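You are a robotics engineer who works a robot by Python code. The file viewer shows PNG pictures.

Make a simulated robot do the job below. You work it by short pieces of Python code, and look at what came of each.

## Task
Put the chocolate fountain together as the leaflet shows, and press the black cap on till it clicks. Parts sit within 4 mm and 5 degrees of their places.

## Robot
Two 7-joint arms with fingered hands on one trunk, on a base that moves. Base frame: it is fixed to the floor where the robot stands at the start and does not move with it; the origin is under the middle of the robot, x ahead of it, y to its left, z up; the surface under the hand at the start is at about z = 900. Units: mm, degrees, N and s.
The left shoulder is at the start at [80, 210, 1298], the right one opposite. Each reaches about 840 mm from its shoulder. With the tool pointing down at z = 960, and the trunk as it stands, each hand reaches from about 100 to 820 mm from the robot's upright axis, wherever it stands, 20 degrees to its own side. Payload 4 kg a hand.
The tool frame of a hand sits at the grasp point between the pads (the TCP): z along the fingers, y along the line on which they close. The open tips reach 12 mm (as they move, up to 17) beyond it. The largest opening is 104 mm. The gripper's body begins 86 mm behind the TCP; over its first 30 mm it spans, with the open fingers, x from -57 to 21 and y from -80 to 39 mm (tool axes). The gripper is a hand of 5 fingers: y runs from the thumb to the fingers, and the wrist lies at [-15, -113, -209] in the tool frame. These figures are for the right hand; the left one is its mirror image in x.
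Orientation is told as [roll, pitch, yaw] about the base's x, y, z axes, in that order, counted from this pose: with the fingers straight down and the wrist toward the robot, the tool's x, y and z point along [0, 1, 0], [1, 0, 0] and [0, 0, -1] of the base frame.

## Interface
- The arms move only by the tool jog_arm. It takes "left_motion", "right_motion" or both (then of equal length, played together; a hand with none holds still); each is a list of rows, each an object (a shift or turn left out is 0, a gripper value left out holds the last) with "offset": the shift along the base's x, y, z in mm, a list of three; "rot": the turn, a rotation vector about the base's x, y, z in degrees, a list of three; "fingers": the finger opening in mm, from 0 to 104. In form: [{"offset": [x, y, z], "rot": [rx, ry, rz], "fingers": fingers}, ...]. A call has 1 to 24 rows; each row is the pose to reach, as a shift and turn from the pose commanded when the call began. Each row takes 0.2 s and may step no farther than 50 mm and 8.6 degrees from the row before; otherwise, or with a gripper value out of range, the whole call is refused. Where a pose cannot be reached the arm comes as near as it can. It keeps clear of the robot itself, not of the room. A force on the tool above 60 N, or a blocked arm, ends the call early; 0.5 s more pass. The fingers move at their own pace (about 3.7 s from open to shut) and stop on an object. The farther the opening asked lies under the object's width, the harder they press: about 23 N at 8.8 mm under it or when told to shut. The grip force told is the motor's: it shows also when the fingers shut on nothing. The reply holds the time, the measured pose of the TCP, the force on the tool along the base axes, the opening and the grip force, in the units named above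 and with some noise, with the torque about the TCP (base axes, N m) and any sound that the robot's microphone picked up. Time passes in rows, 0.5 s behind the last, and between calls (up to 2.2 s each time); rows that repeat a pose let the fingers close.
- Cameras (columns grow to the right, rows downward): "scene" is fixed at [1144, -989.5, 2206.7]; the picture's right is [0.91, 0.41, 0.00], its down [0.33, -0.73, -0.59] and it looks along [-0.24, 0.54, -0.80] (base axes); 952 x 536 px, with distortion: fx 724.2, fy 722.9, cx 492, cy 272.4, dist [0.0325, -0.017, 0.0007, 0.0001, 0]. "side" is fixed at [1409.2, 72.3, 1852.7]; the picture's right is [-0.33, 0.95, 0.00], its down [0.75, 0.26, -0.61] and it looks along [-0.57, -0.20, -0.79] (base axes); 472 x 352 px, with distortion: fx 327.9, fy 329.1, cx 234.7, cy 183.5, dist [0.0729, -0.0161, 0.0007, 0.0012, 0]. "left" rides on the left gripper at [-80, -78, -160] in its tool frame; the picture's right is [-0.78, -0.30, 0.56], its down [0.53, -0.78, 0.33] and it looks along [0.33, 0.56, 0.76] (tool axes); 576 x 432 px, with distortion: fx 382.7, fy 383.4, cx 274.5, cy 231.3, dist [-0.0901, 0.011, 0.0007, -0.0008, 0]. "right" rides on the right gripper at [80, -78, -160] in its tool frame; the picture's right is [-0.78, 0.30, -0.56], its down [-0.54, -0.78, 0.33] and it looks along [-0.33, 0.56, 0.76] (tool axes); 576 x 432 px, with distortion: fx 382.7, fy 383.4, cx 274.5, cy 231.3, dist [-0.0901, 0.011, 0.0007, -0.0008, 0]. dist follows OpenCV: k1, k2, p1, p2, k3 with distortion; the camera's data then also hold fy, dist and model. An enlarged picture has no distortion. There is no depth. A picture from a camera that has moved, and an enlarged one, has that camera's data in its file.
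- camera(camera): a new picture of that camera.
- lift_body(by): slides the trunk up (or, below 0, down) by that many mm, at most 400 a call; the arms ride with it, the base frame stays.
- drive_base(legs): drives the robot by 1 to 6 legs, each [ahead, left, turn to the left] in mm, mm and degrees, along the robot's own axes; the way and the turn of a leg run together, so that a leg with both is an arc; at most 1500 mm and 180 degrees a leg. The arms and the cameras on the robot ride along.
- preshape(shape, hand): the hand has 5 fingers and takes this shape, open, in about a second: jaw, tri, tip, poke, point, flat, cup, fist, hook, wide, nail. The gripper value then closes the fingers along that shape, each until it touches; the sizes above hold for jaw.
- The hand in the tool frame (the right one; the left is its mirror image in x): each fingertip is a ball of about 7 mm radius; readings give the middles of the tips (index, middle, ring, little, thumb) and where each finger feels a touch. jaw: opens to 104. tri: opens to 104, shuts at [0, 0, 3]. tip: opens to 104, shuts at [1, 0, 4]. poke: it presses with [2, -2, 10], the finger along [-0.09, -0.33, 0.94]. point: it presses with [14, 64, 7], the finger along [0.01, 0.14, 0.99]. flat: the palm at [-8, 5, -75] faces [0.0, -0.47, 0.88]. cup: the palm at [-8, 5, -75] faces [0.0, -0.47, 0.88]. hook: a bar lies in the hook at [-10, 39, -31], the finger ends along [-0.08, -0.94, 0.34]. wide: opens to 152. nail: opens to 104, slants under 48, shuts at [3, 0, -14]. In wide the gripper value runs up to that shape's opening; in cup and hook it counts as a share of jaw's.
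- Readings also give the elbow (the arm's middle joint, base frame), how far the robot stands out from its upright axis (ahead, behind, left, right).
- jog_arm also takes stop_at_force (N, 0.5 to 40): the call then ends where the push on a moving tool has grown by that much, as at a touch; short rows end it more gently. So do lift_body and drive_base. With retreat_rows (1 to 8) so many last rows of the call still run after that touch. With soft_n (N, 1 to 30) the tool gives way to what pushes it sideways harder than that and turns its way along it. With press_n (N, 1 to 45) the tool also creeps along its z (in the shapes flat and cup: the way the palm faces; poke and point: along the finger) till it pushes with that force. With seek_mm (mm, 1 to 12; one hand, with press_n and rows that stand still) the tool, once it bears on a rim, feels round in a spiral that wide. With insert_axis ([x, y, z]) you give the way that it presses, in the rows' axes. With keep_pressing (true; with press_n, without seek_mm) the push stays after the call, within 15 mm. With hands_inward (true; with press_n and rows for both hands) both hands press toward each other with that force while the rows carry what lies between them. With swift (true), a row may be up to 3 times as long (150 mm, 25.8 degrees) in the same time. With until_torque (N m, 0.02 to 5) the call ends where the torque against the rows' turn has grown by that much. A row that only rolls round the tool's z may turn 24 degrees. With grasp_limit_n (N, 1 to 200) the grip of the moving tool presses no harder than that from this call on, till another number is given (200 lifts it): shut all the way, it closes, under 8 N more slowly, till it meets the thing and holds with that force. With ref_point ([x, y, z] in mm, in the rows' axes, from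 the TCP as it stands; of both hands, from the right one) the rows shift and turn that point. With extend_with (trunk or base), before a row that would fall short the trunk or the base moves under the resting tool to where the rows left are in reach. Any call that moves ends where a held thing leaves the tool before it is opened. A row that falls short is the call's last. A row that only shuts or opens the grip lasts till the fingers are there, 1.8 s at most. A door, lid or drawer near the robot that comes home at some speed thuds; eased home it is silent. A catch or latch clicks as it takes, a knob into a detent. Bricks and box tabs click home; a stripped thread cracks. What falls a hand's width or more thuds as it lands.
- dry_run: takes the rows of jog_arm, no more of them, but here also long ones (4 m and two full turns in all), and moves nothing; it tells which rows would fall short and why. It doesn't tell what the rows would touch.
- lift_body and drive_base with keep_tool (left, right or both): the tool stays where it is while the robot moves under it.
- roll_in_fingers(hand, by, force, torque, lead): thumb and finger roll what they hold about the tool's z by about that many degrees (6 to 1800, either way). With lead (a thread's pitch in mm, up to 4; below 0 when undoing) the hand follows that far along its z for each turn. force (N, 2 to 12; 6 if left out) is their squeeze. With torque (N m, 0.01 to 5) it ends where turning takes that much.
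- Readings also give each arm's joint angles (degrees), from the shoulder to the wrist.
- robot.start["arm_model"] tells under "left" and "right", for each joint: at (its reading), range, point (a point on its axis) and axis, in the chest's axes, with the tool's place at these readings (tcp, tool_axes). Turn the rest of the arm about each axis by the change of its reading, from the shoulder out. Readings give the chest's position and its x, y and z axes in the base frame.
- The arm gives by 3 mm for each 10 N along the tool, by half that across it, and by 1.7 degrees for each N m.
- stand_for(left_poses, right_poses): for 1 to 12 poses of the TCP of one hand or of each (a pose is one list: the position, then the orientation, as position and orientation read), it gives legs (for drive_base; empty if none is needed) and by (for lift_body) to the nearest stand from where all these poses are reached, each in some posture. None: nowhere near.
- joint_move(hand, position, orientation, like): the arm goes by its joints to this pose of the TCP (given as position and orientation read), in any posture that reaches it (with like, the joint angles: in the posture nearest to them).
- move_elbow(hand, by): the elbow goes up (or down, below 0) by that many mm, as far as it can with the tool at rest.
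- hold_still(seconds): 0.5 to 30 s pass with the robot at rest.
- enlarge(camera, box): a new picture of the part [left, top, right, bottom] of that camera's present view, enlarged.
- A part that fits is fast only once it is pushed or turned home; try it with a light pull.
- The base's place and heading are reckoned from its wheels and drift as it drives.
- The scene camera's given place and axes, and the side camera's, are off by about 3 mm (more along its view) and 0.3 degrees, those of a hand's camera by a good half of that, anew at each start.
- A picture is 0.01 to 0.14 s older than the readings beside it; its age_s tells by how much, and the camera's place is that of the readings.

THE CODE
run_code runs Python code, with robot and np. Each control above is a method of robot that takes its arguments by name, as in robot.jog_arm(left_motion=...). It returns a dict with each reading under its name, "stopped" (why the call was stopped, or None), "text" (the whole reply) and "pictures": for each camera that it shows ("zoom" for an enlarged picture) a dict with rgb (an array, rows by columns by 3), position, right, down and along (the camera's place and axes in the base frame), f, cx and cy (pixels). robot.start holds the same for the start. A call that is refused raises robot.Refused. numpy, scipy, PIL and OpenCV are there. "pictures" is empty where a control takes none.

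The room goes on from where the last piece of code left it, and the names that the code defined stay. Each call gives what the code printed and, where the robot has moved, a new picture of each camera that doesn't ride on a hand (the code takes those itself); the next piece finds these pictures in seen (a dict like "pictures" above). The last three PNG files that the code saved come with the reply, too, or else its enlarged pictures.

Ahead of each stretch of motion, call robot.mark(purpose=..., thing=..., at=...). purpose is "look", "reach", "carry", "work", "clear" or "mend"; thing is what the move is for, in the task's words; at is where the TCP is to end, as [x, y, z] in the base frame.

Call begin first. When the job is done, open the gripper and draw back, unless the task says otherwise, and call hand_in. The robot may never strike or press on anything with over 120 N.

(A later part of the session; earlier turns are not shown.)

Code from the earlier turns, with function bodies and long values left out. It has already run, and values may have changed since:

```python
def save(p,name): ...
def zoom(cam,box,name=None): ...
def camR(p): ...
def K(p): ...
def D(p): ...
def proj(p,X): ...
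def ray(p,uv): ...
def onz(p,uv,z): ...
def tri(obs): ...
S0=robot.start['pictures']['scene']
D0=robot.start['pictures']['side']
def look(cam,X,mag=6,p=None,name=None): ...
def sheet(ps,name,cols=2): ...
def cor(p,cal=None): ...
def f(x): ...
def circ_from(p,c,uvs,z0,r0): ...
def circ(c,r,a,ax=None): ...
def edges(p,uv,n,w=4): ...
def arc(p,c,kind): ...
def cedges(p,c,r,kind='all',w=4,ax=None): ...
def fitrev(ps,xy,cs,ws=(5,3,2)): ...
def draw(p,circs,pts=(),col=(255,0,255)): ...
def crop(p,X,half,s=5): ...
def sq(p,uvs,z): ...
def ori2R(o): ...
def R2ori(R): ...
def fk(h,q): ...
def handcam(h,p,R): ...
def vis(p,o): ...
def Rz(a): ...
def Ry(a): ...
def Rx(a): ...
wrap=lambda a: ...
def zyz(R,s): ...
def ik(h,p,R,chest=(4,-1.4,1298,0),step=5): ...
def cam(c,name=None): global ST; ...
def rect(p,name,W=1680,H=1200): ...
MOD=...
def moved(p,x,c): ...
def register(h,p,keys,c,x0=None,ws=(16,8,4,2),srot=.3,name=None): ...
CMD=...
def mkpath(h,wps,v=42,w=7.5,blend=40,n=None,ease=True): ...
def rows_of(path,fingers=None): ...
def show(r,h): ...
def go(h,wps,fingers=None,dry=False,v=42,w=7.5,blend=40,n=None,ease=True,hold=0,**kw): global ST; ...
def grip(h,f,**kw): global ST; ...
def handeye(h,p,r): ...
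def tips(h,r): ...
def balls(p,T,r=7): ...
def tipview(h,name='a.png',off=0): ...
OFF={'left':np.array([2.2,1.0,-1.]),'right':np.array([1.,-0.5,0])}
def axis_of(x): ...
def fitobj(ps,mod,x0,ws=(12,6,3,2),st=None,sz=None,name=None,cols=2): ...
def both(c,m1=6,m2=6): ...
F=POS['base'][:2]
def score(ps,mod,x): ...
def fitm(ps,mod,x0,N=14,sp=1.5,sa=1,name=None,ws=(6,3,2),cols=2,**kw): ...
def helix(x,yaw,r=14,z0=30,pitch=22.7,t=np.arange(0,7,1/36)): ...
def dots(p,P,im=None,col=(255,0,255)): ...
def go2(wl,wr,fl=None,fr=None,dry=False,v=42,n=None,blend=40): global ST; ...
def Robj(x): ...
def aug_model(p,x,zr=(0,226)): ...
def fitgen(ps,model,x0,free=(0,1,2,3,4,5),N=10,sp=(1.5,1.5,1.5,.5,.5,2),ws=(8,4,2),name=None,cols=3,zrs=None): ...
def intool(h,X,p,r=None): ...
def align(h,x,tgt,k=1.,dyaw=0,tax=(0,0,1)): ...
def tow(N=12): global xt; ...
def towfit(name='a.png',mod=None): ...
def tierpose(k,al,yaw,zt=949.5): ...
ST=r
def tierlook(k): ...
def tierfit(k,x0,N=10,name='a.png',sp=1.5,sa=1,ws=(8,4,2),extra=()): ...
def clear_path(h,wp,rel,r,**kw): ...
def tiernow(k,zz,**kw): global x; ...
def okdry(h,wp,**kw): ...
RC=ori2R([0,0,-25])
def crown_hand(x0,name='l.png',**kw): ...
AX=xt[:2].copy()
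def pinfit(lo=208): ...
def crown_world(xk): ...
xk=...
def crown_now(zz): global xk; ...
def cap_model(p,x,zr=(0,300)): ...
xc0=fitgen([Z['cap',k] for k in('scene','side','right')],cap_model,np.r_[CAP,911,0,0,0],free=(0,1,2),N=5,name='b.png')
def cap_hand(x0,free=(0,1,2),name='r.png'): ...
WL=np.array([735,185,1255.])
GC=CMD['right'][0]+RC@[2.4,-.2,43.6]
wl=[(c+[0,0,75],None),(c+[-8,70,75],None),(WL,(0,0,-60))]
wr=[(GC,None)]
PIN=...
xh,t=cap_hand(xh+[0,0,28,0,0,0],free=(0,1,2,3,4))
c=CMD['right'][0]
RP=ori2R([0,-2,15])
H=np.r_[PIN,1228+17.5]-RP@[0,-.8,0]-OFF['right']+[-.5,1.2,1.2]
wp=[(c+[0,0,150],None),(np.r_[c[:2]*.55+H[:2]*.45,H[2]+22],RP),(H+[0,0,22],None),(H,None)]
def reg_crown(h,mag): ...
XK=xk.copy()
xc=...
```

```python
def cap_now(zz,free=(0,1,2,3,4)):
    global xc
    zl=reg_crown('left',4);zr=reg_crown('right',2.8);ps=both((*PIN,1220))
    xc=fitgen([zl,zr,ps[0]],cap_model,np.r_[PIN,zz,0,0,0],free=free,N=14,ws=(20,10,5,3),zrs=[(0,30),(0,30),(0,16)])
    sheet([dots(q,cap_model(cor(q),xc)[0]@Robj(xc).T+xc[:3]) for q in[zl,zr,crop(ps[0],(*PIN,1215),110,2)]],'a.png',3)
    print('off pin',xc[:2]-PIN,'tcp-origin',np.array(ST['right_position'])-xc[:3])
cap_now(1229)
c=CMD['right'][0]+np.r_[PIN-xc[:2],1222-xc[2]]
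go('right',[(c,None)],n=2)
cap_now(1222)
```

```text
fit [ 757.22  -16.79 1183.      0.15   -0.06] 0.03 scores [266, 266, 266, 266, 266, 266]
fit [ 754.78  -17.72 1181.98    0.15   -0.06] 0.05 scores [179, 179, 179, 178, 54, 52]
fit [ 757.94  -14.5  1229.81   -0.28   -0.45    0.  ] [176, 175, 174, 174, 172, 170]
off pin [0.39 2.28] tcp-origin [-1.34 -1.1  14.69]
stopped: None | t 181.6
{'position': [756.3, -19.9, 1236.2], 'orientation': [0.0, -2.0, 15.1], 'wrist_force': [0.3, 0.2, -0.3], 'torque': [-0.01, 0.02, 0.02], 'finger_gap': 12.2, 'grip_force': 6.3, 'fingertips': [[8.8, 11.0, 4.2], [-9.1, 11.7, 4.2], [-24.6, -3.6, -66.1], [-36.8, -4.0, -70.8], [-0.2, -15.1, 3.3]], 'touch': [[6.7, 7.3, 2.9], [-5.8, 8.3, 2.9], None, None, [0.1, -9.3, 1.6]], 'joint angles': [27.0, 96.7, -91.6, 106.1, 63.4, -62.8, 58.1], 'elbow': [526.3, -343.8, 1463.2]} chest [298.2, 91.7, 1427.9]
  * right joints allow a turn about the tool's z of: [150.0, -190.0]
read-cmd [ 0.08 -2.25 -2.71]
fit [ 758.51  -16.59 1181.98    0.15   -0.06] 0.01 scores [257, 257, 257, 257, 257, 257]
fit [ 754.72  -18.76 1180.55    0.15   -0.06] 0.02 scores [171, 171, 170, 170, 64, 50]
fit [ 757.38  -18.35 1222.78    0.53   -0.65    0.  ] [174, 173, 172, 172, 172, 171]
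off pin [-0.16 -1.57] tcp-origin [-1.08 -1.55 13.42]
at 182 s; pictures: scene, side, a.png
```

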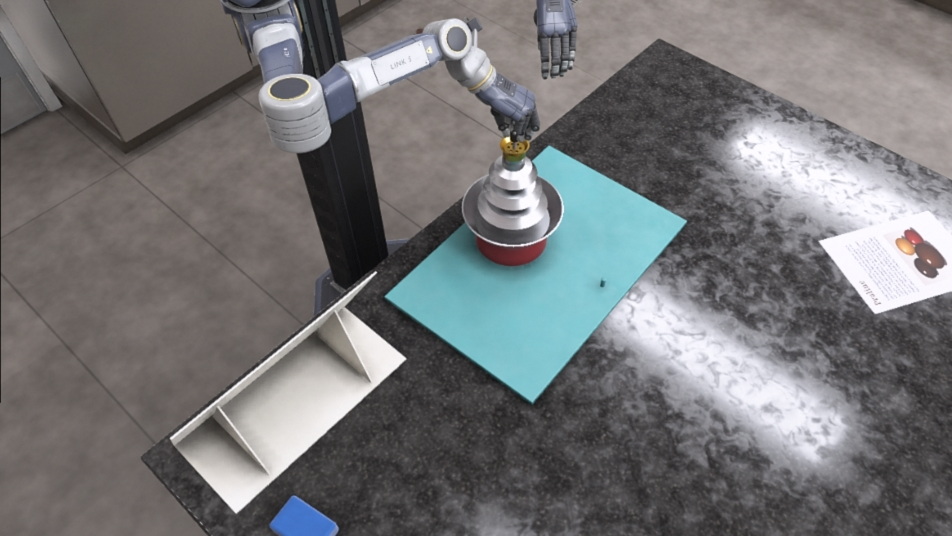

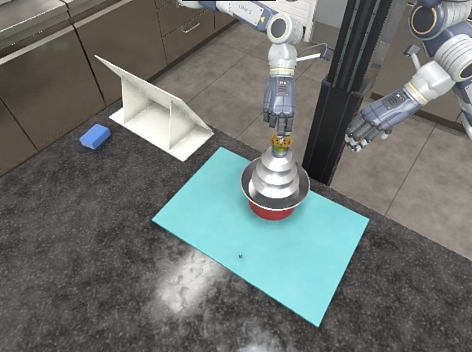

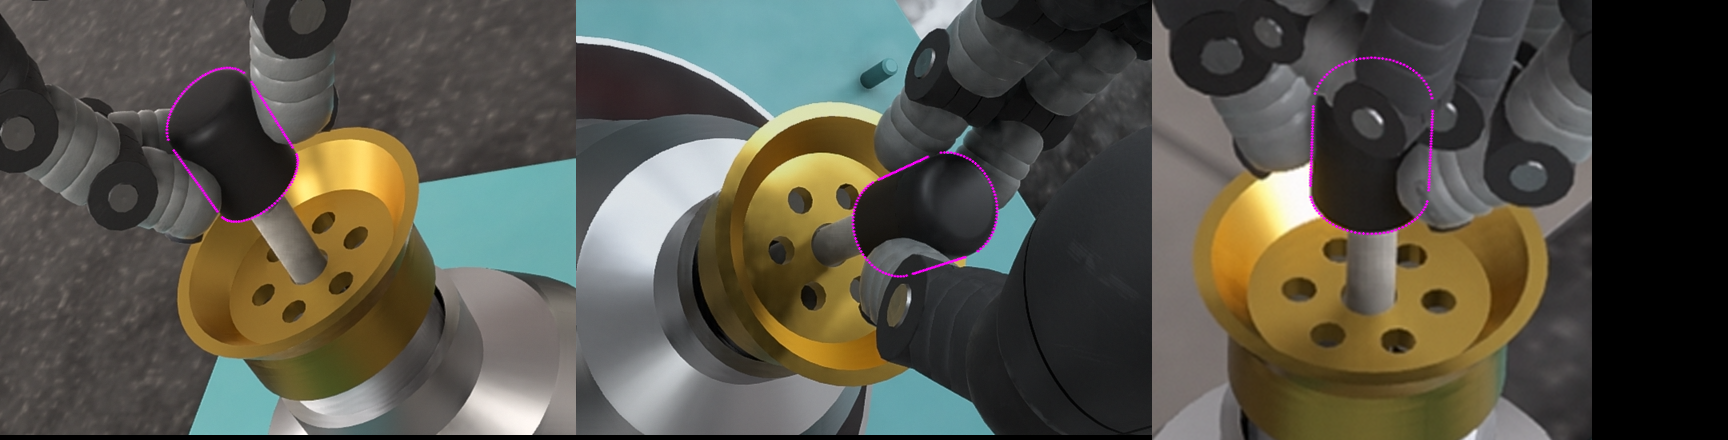

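```python
c=CMD['right'][0]+[.1,.9,0]
go('right',[(c-[0,0,1],None),(c-[0,0,11],None)],v=2.5,blend=.4,stop_at_force=3)
cap_now(ST['right_position'][2]-14)
```

```text
stopped: None | t 183.8
{'position': [756.1, -18.5, 1226.2], 'orientation': [-0.1, -2.0, 15.1], 'wrist_force': [0.0, 0.5, -0.7], 'torque': [0.03, -0.06, 0.0], 'finger_gap': 10.4, 'grip_force': 5.7, 'fingertips': [[10.0, 11.1, 4.1], [-9.0, 11.0, 4.1], [-24.6, -3.6, -66.1], [-36.8, -4.0, -70.8], [1.0, -14.2, 3.3]], 'touch': [[7.8, 7.2, 2.9], [-5.9, 8.2, 3.0], None, None, [1.5, -9.2, 2.4]], 'joint angles': [26.7, 95.1, -93.0, 106.2, 61.2, -62.2, 59.0], 'elbow': [528.9, -345.0, 1459.2]} chest [298.3, 92.0, 1427.9]
  * right joints allow a turn about the tool's z of: [140.0, -190.0]
read-cmd [-0.22 -1.75 -1.71]
fit [ 758.46  -16.36 1182.12    0.15   -0.06] 0.05 scores [214, 214, 214, 214, 214, 214]
fit [ 755.54  -18.44 1180.65    0.15   -0.06] 0.05 scores [159, 158, 158, 157, 55, 51]
fit [ 757.56  -16.57 1211.09   -0.37    0.86    0.  ] [171, 170, 170, 170, 170, 169]
off pin [0.02 0.21] tcp-origin [-1.46 -1.93 15.11]
at 184 s; pictures: scene, side, a.png
```

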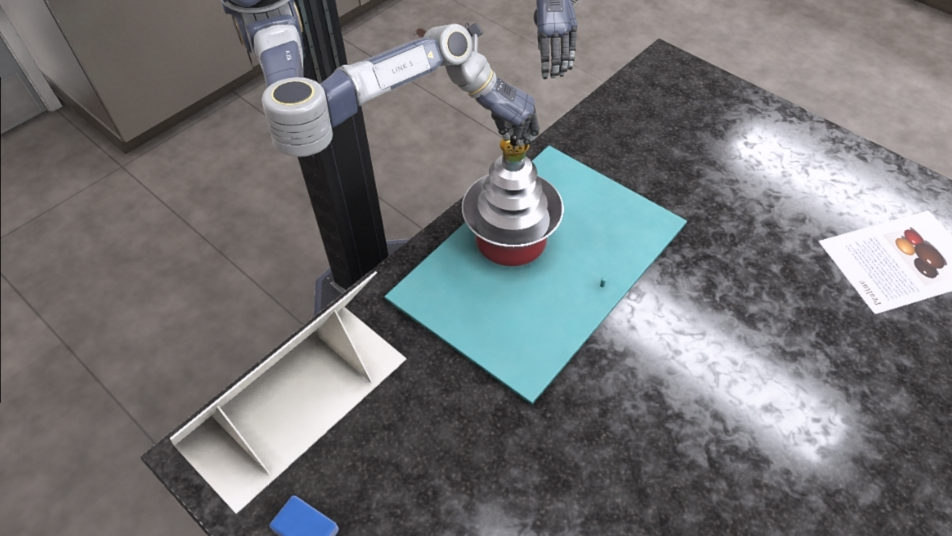

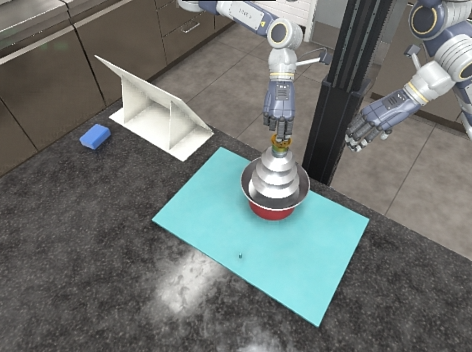

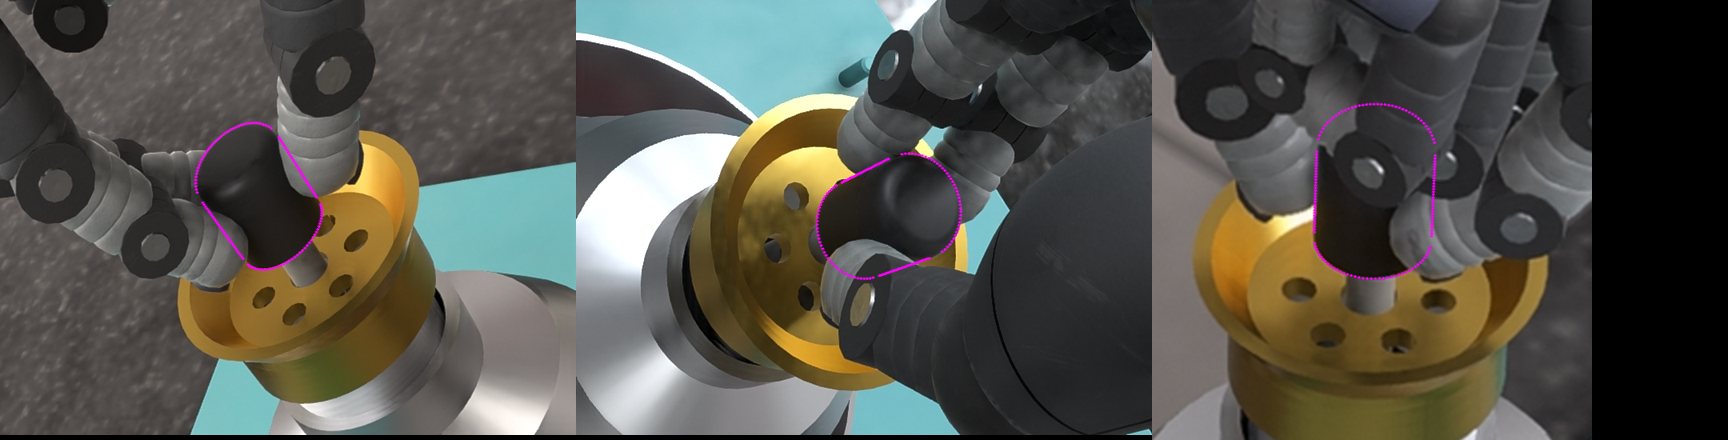

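```python
robot.mark(purpose='work',thing='black cap',at=[*PIN,1215])
c=CMD['right'][0]
r=go('right',[(c+[0,.5,-12],None)],v=2,stop_at_force=7,grasp_limit_n=10)
cap_now(ST['right_position'][2]-14)
```

```text
stopped: stopped in row 7 (right hand): the force on the tool changed by as much as was asked; the commanded pose now lies on the row's line, as far along as the tool got | t 185.6
{'position': [758.2, -17.4, 1221.7], 'orientation': [0.0, -2.0, 15.1], 'wrist_force': [0.6, -0.6, 3.0], 'torque': [0.01, -0.02, 0.0], 'finger_gap': 9.2, 'grip_force': 9.7, 'fingertips': [[9.2, 10.3, 5.1], [-9.0, 11.0, 4.1], [-24.6, -3.6, -66.1], [-36.8, -4.0, -70.8], [0.0, -13.6, 2.5]], 'touch': [[6.1, 5.9, 4.3], [-5.9, 7.8, 3.3], None, None, [0.4, -8.9, 2.4]], 'joint angles': [26.4, 95.2, -93.7, 106.0, 60.9, -61.6, 59.4], 'elbow': [529.8, -340.2, 1457.5]} chest [298.4, 93.2, 1428.2]
  * right joints allow a turn about the tool's z of: [140.0, -190.0]
  * stopped in row 7 (right hand): the force on the tool changed by as much as was asked; the commanded pose now lies on the row's line, as far along as the tool got
fit [ 758.74  -16.54 1181.95    0.15   -0.06] 0.01 scores [206, 206, 205, 205, 205, 205]
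fit [ 756.95  -17.66 1180.77    0.15   -0.06] 0.21 scores [168, 168, 167, 167, 167, 167]
fit [ 758.54  -16.56 1207.67   -1.46    1.09    0.  ] [171, 170, 168, 168, 166, 166]
off pin [1.   0.22] tcp-origin [-0.34 -0.84 14.03]
at 186 s; pictures: scene, side, a.png
```

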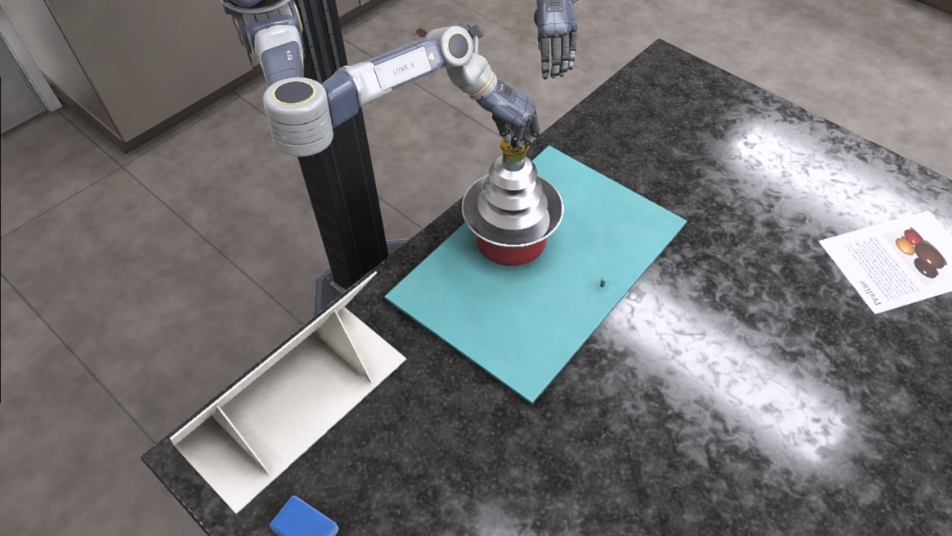

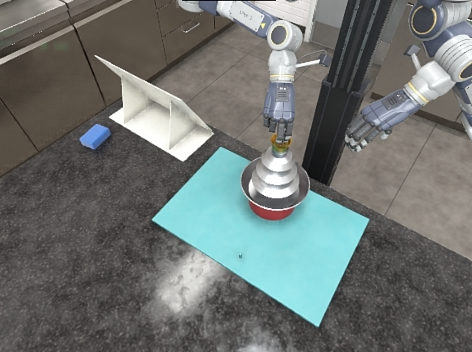

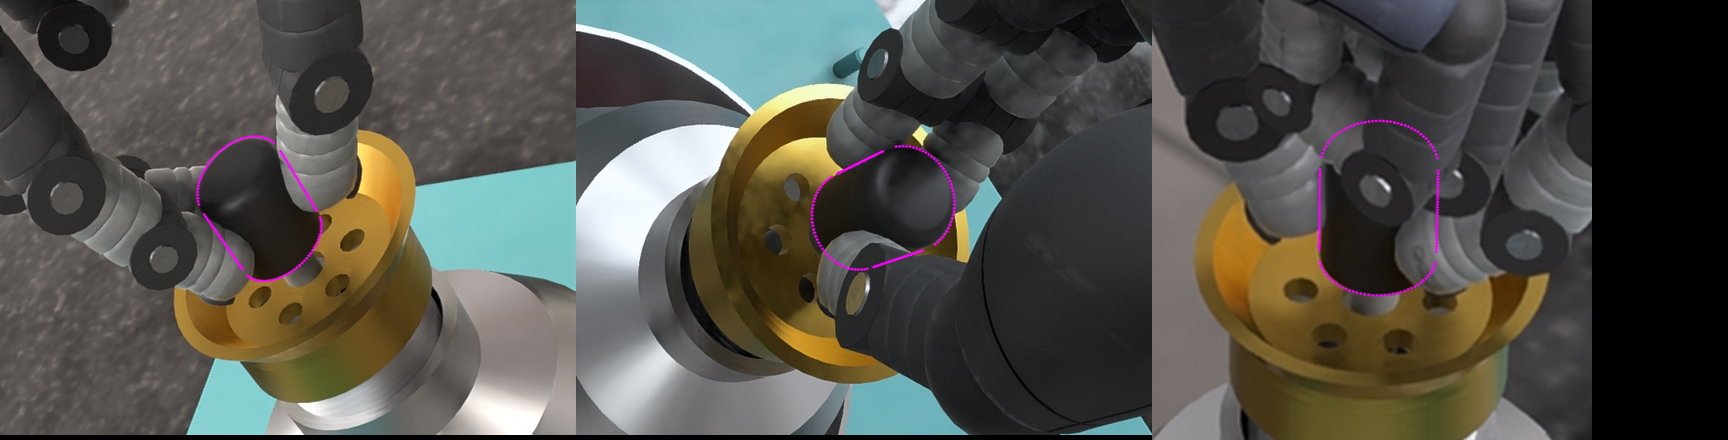

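```python
c=CMD['right'][0]
r=go('right',[(c+[-.4,0,-7],None)],n=6,ease=False,stop_at_force=20,grasp_limit_n=14)
cap_now(ST['right_position'][2]-13)
print(r.keys())
```

```text
stopped: None | t 187.1
{'position': [757.6, -17.2, 1219.5], 'orientation': [0.0, -2.3, 15.1], 'wrist_force': [0.2, -0.4, 12.6], 'torque': [0.01, -0.05, 0.02], 'finger_gap': 9.6, 'grip_force': 14.3, 'fingertips': [[9.6, 10.0, 4.4], [-8.4, 11.2, 2.6], [-24.6, -3.6, -66.1], [-36.8, -4.0, -70.8], [-0.2, -13.0, 2.5]], 'touch': [[7.0, 5.8, 4.4], [-6.0, 7.7, 5.3], None, None, [-0.4, -8.1, 2.3]], 'joint angles': [26.5, 94.5, -94.2, 106.1, 59.7, -61.2, 59.8], 'elbow': [530.1, -341.2, 1453.9]} chest [295.4, 93.8, 1428.7]
  * right joints allow a turn about the tool's z of: [140.0, -190.0]
  * heard: snap
read-cmd [-0.2  0.2  4.8]
fit [ 759.15  -16.49 1182.46    0.15   -0.06] 0.02 scores [178, 178, 178, 178, 178, 178]
fit [ 755.84  -18.73 1180.12    0.15   -0.06] 0.18 scores [164, 164, 163, 163, 163, 163]
fit [ 758.04  -16.3  1206.42   -0.83    0.86    0.  ] [149, 147, 146, 145, 145, 144]
off pin [0.5  0.48] tcp-origin [-0.44 -0.9  13.08]
dict_keys(['stopped', 'text', 'time', 'left_position', 'left_orientation', 'left_wrist_force', 'left_torque', 'left_finger_gap', 'left_grip_force', 'left_shape', 'left_fingertips', 'left_joint angles', 'left_elbow', 'right_position', 'right_orientation', 'right_wrist_force', 'right_torque', 'right_finger_gap', 'right_grip_force', 'right_shape', 'right_fingertips', 'right_touch', 'right_joint angles', 'right_elbow', "right joints allow a turn about the tool's z of", 'trunk travel left (down, up)', 'robot x, y, heading', 'stands out', 'chest position', 'chest axes', 'heard', 'pictures'])
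at 187 s; pictures: scene, side, a.png
```

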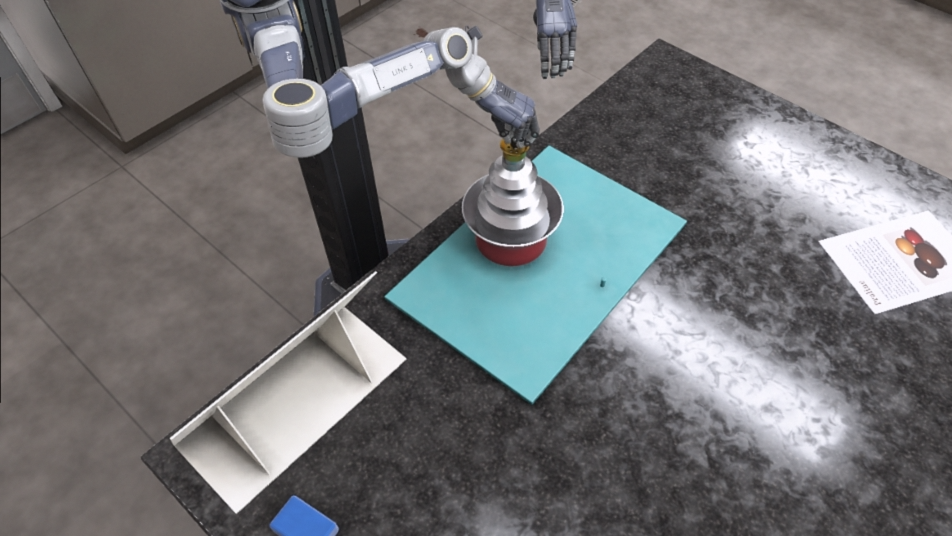

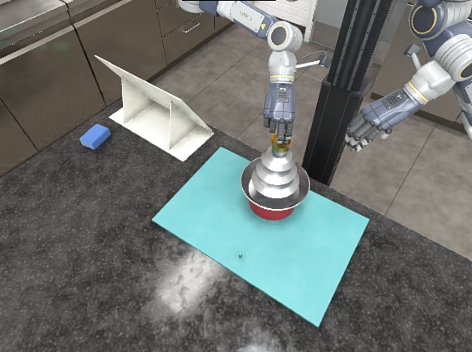

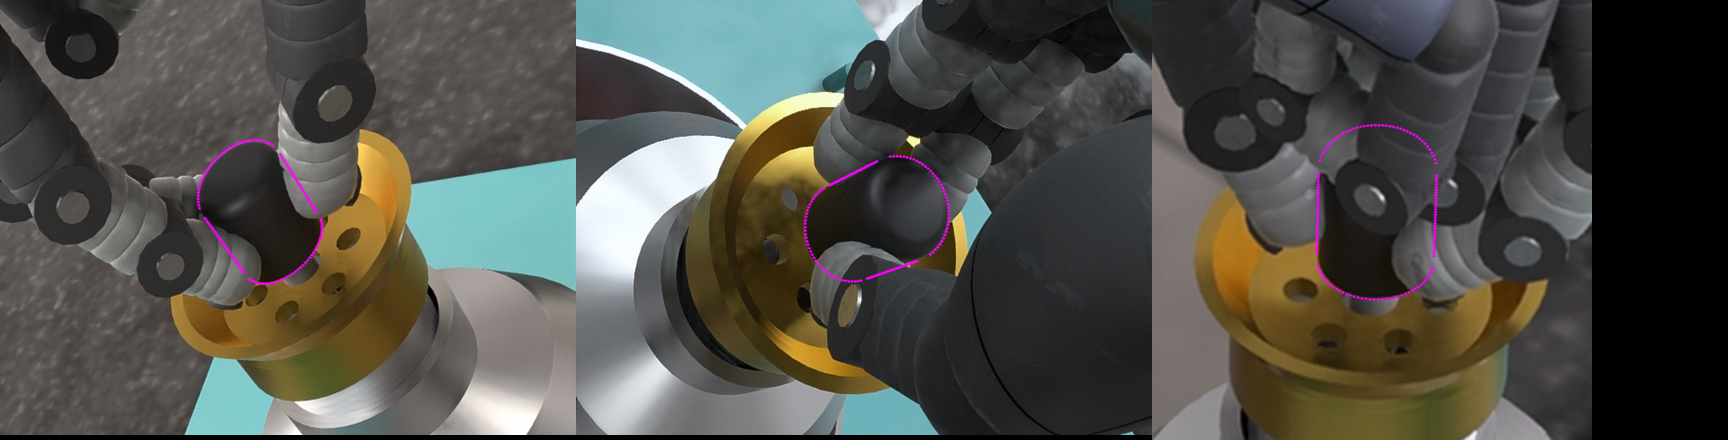

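```python
c=CMD['right'][0];zl0=look('left',(*PIN,1205),6,cam('left'))
r=go('right',[(c+[0,0,7.5],None)],n=4,ease=False,hold=6)
cap_now(ST['right_position'][2]-13.5)
zl1=look('left',(*PIN,1205),6,cam('left'));sheet([zl0,zl1],'b.png')
```

```text
stopped: None | t 189.2
{'position': [756.1, -17.6, 1223.0], 'orientation': [-0.1, -2.1, 15.1], 'wrist_force': [0.7, 0.9, -0.6], 'mean force': [0.3, -0.17, -0.43], 'torque': [0.03, -0.06, -0.02], 'finger_gap': 9.5, 'grip_force': 13.5, 'fingertips': [[8.5, 9.3, 4.7], [-8.6, 11.7, 3.9], [-24.6, -3.6, -66.1], [-36.8, -4.0, -70.8], [-0.7, -13.9, 2.7]], 'touch': [[6.1, 7.2, 4.5], [-5.2, 7.8, 4.5], None, None, [0.6, -8.9, 1.3]], 'joint angles': [26.7, 94.9, -93.5, 106.5, 60.6, -61.9, 59.5], 'elbow': [528.9, -344.5, 1456.1]} chest [298.0, 91.9, 1428.3]
  * right joints allow a turn about the tool's z of: [140.0, -190.0]
read-cmd [-1.7 -0.2  0.8]
fit [ 758.13  -17.19 1183.04    0.15   -0.06] 0.04 scores [195, 195, 195, 195, 195, 194]
fit [ 754.86  -17.57 1180.28    0.15   -0.06] 0.18 scores [167, 166, 166, 166, 166, 53]
fit [ 756.89  -17.02 1208.26   -0.28    1.71    0.  ] [151, 150, 150, 149, 149, 149]
off pin [-0.65 -0.24] tcp-origin [-0.79 -0.58 14.74]
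at 189 s; pictures: scene, side, a.png, b.png
```

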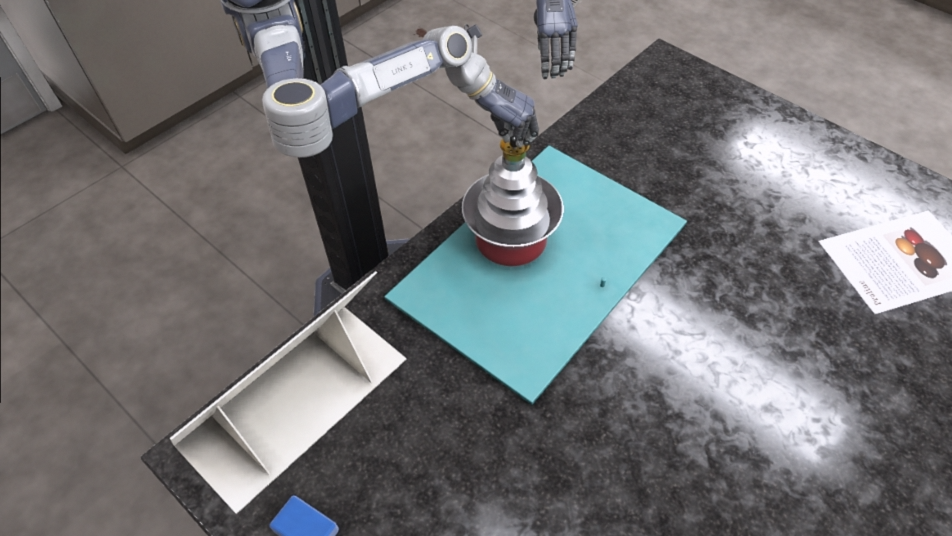

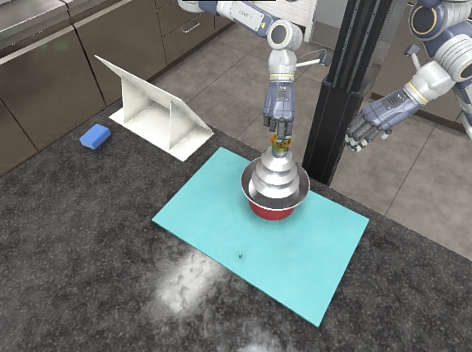

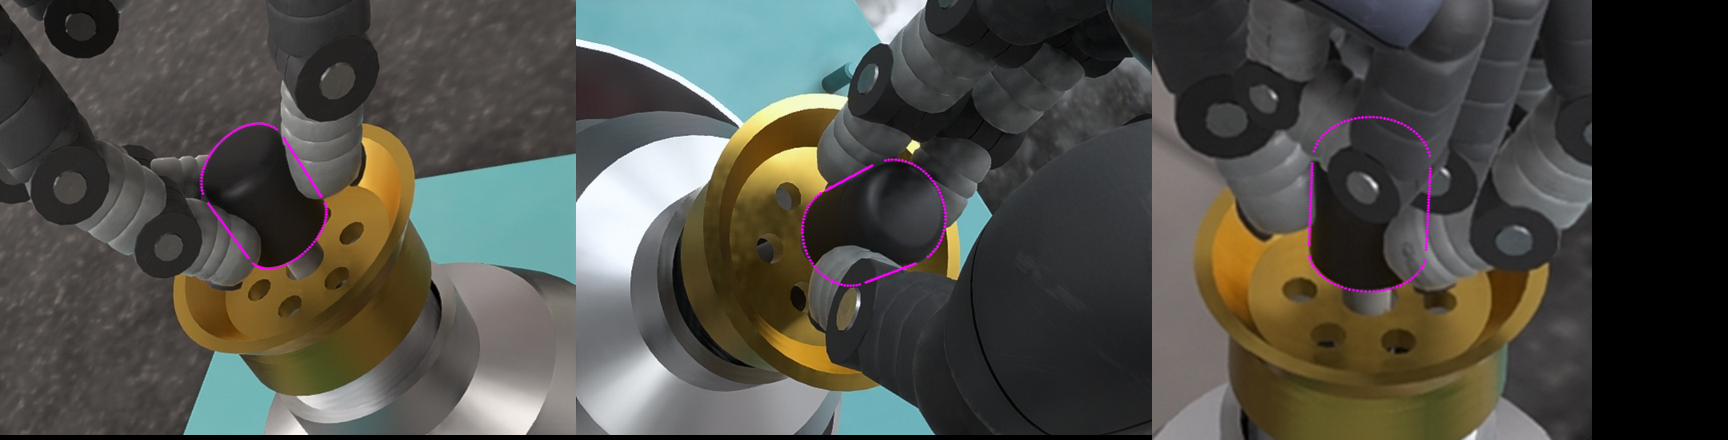

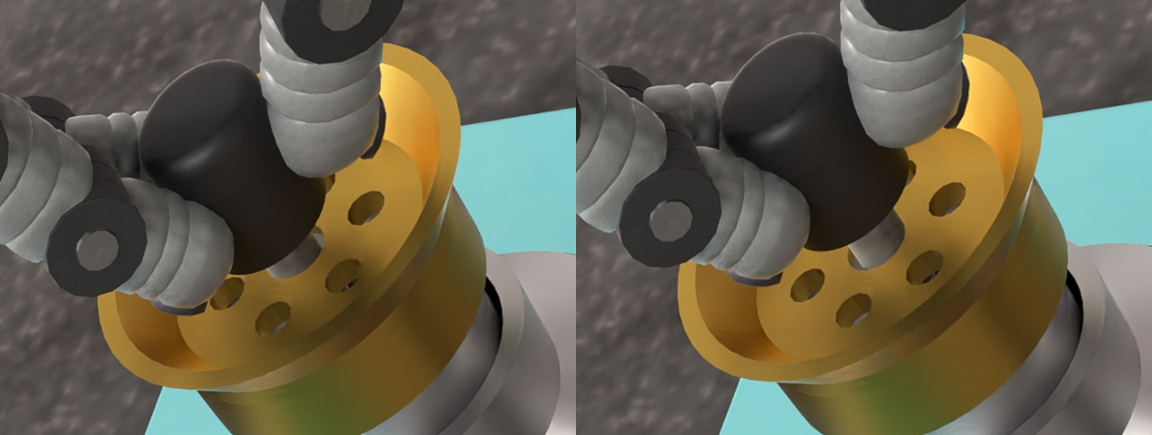

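```python
c=CMD['right'][0]
r=go('right',[(c+[0,0,-8],None)],n=5,ease=False,stop_at_force=22)
cap_now(ST['right_position'][2]-13)
```

```text
stopped: None | t 190.4
{'position': [757.4, -18.3, 1220.3], 'orientation': [-0.1, -2.4, 15.1], 'wrist_force': [0.0, -0.4, 10.5], 'torque': [0.03, -0.03, -0.03], 'finger_gap': 9.8, 'grip_force': 13.5, 'fingertips': [[8.5, 9.3, 4.7], [-9.1, 11.2, 3.9], [-24.6, -3.6, -66.1], [-36.8, -4.0, -70.8], [-0.2, -13.6, 1.8]], 'touch': [[5.7, 6.1, 3.7], [-4.9, 7.9, 5.4], None, None, [-0.4, -9.0, 1.5]], 'joint angles': [26.6, 94.2, -93.9, 106.2, 59.5, -61.5, 59.6], 'elbow': [526.6, -344.2, 1451.4]} chest [297.1, 92.6, 1428.5]
  * right joints allow a turn about the tool's z of: [140.0, -190.0]
read-cmd [-0.4 -0.9  6.1]
fit [ 757.48  -17.9  1183.15    0.15   -0.06] 0.03 scores [185, 185, 185, 185, 185, 185]
fit [ 755.65  -17.39 1180.49    0.15   -0.06] 0.1 scores [166, 166, 166, 165, 164, 164]
fit [ 757.92  -16.63 1206.48   -1.33    0.54    0.  ] [158, 157, 151, 150, 150, 150]
off pin [0.38 0.15] tcp-origin [-0.52 -1.67 13.82]
at 190 s; pictures: scene, side, a.png
```

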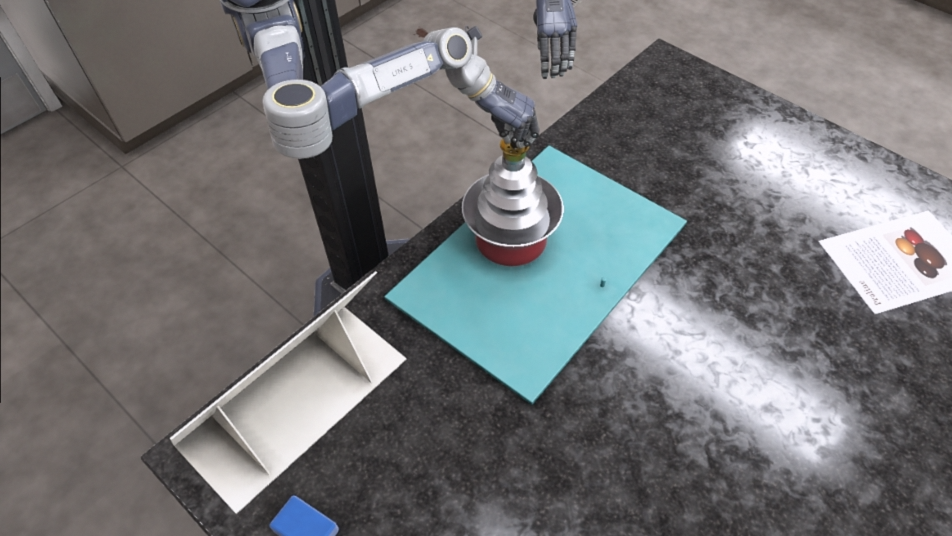

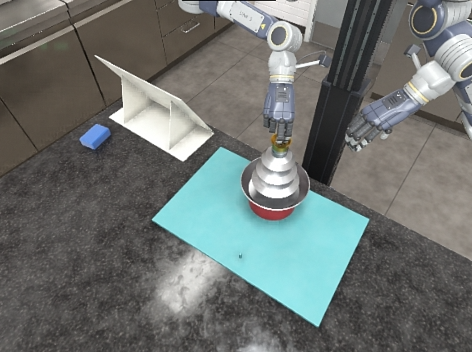

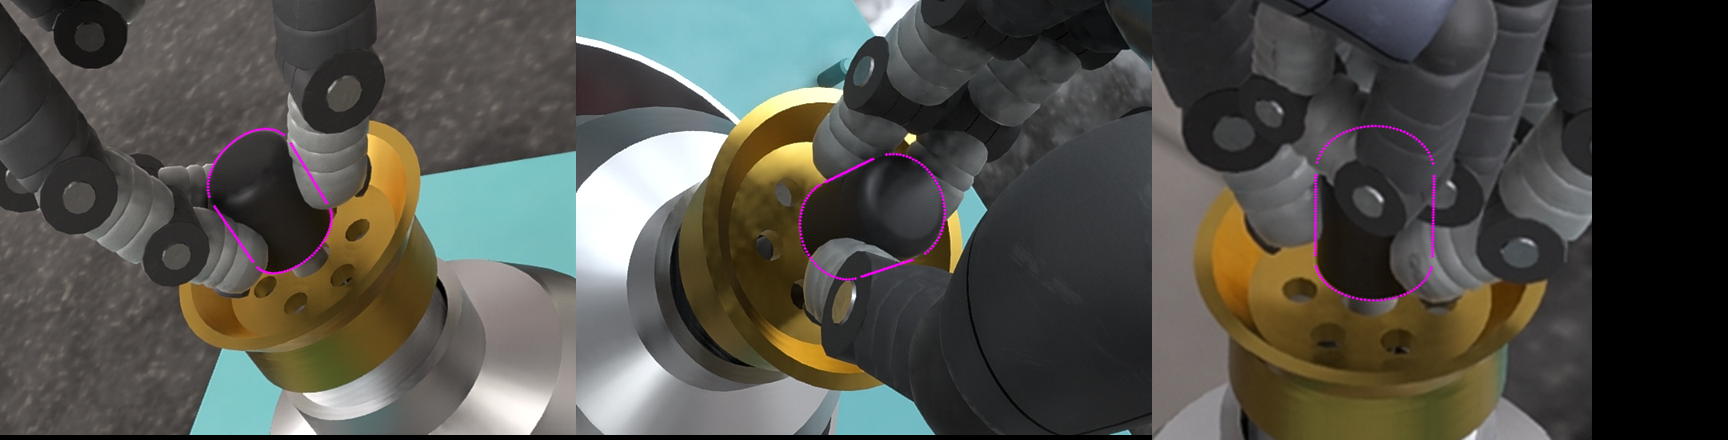

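```python
c=CMD['right'][0];WR=np.array([690,-190,1300.])
robot.mark(purpose='clear',thing='black cap',at=WR.tolist())
r=robot.jog_arm(right_motion=[{'offset':[0,0,5.5]},{'offset':[0,0,5.5],'fingers':36}]);ST=r;show(r,'right');CMD['right'][0]=c+[0,0,5.5]
wp=[(c+[0,0,85],None),(WR,(0,0,-5))]
if not r['stopped'] and r['right_finger_gap']>28 and okdry('right',wp,blend=30,v=34):
    go('right',wp,blend=30,v=34,fingers=70)
    xc=fitgen(both((*PIN,1215))+[reg_crown('left',4)],cap_model,np.r_[PIN,1206.5,0,0,0],free=(0,1,2,3,4),N=6)
    crown_now(1182)
    for k,zz in(('small',1130),('mid',1083.6),('big',1035.6)): print(k,end=' ');tierfit(k,np.r_[AX,zz,0,0],N=5,name=None)
    print('bowl',end=' ');fitm(both(np.r_[F,1010],5.5,4),MOD['bowl'][2:],np.r_[F,981.6,0,0],N=4)
    q=cam('left');sheet([look('scene',(*F,1075),3.6,S0),look('side',(*F,1075),3.4,D0)],'a.png');look('left',(*F,1080),1.6,q,'l.png')
```

```text
stopped: None | t 192.1
{'position': [755.7, -18.2, 1220.1], 'orientation': [-0.2, -2.0, 15.1], 'wrist_force': [0.9, -0.3, 0.3], 'torque': [-0.02, -0.03, 0.04], 'finger_gap': 37.0, 'grip_force': 0.1, 'fingertips': [[9.0, 25.3, 4.0], [-9.3, 25.2, 2.5], [-24.1, -6.3, -57.3], [-36.6, -7.4, -62.7], [0.1, -26.4, 3.3]], 'joint angles': [26.6, 94.4, -93.7, 106.2, 60.1, -61.9, 59.3], 'elbow': [526.6, -344.2, 1451.4]} chest [296.9, 92.8, 1428.9]
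  * right joints allow a turn about the tool's z of: [140.0, -190.0]
every row is in reach
stopped: None | t 194.5
{'position': [688.8, -191.5, 1299.7], 'orientation': [0.0, -0.1, -4.7], 'wrist_force': [-0.1, -1.1, 0.8], 'torque': [-0.03, 0.01, 0.04], 'finger_gap': 67.8, 'grip_force': 0.0, 'fingertips': [[8.8, 42.3, 4.0], [-8.7, 41.9, 2.9], [-25.3, -7.3, -54.7], [-37.3, -7.1, -62.8], [-0.3, -43.2, 2.7]], 'joint angles': [60.4, 97.9, -74.8, 118.5, 75.6, -75.5, 51.8], 'elbow': [376.1, -423.0, 1465.8]} chest [298.6, 93.2, 1428.4]
  * right joints allow a turn about the tool's z of: [0.0, -160.0]
read-cmd [-1.2 -1.5 -0.3]
fit [ 756.75  -17.78 1182.49    0.15   -0.06] 0.03 scores [239, 239, 238, 238, 238, 238]
fit [ 757.06  -16.85 1206.55    0.8    -0.41    0.  ] [338, 338, 337, 337, 337, 337]
fit [ 757.37  -16.69 1182.01    0.17   -0.06] 0.13 scores [571, 571, 570, 570, 570, 570]
hole off pin [-0.13  0.08] tcp-origin [-24.07 205.49  74.49]
small fit [ 756.54  -17.51 1129.9    -0.25    0.08] 0.25 scores [486, 485, 484, 484, 481]
mid fit [ 757.29  -18.16 1083.31   -0.55    0.16] 0.29 scores [243, 242, 241, 241, 239]
big fit [ 757.9   -16.98 1035.52   -0.55    0.41] 0.46 scores [247, 246, 246, 235, 234]
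bowl fit [758.2  -16.9  981.38  -0.12   0.14] 0.23 scores [274, 239, 239, 143]
at 195 s; pictures: scene, side, a.png, l.png
```

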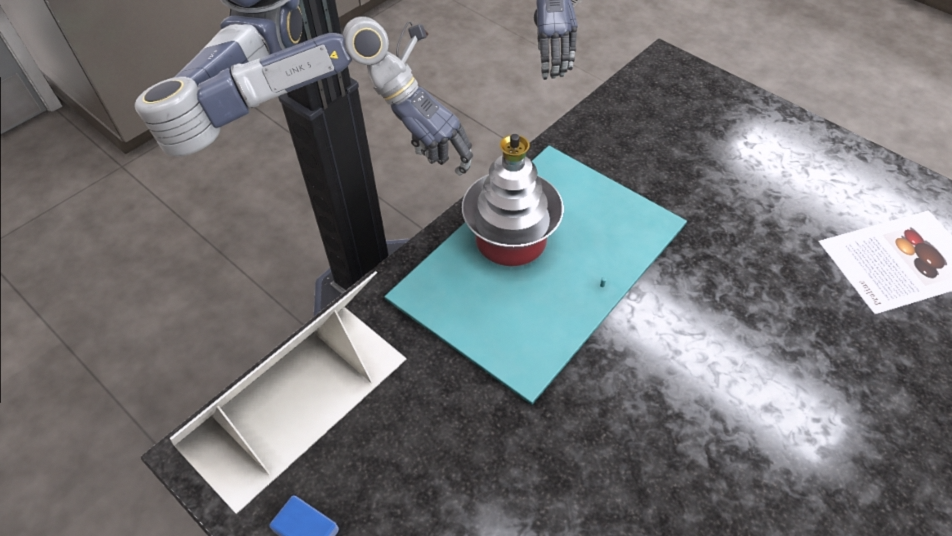

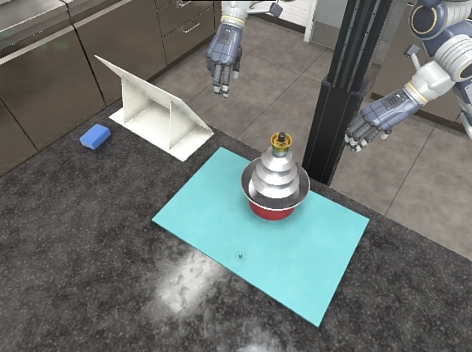

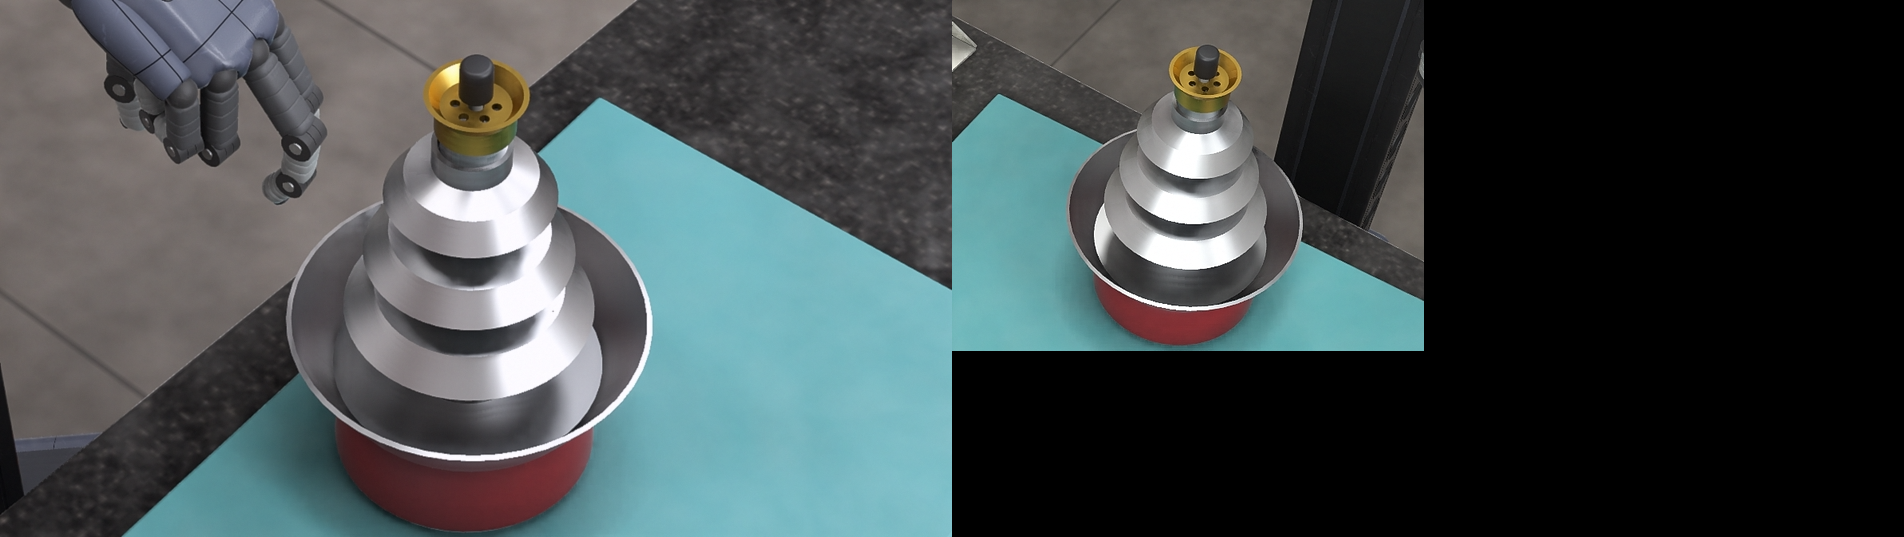

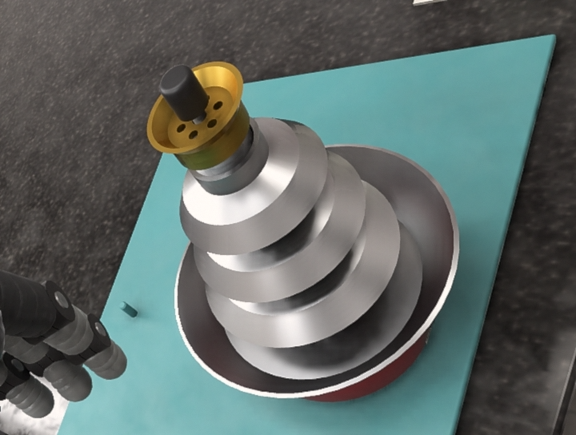

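Request:
hand_in()

```text
Handed in.
```

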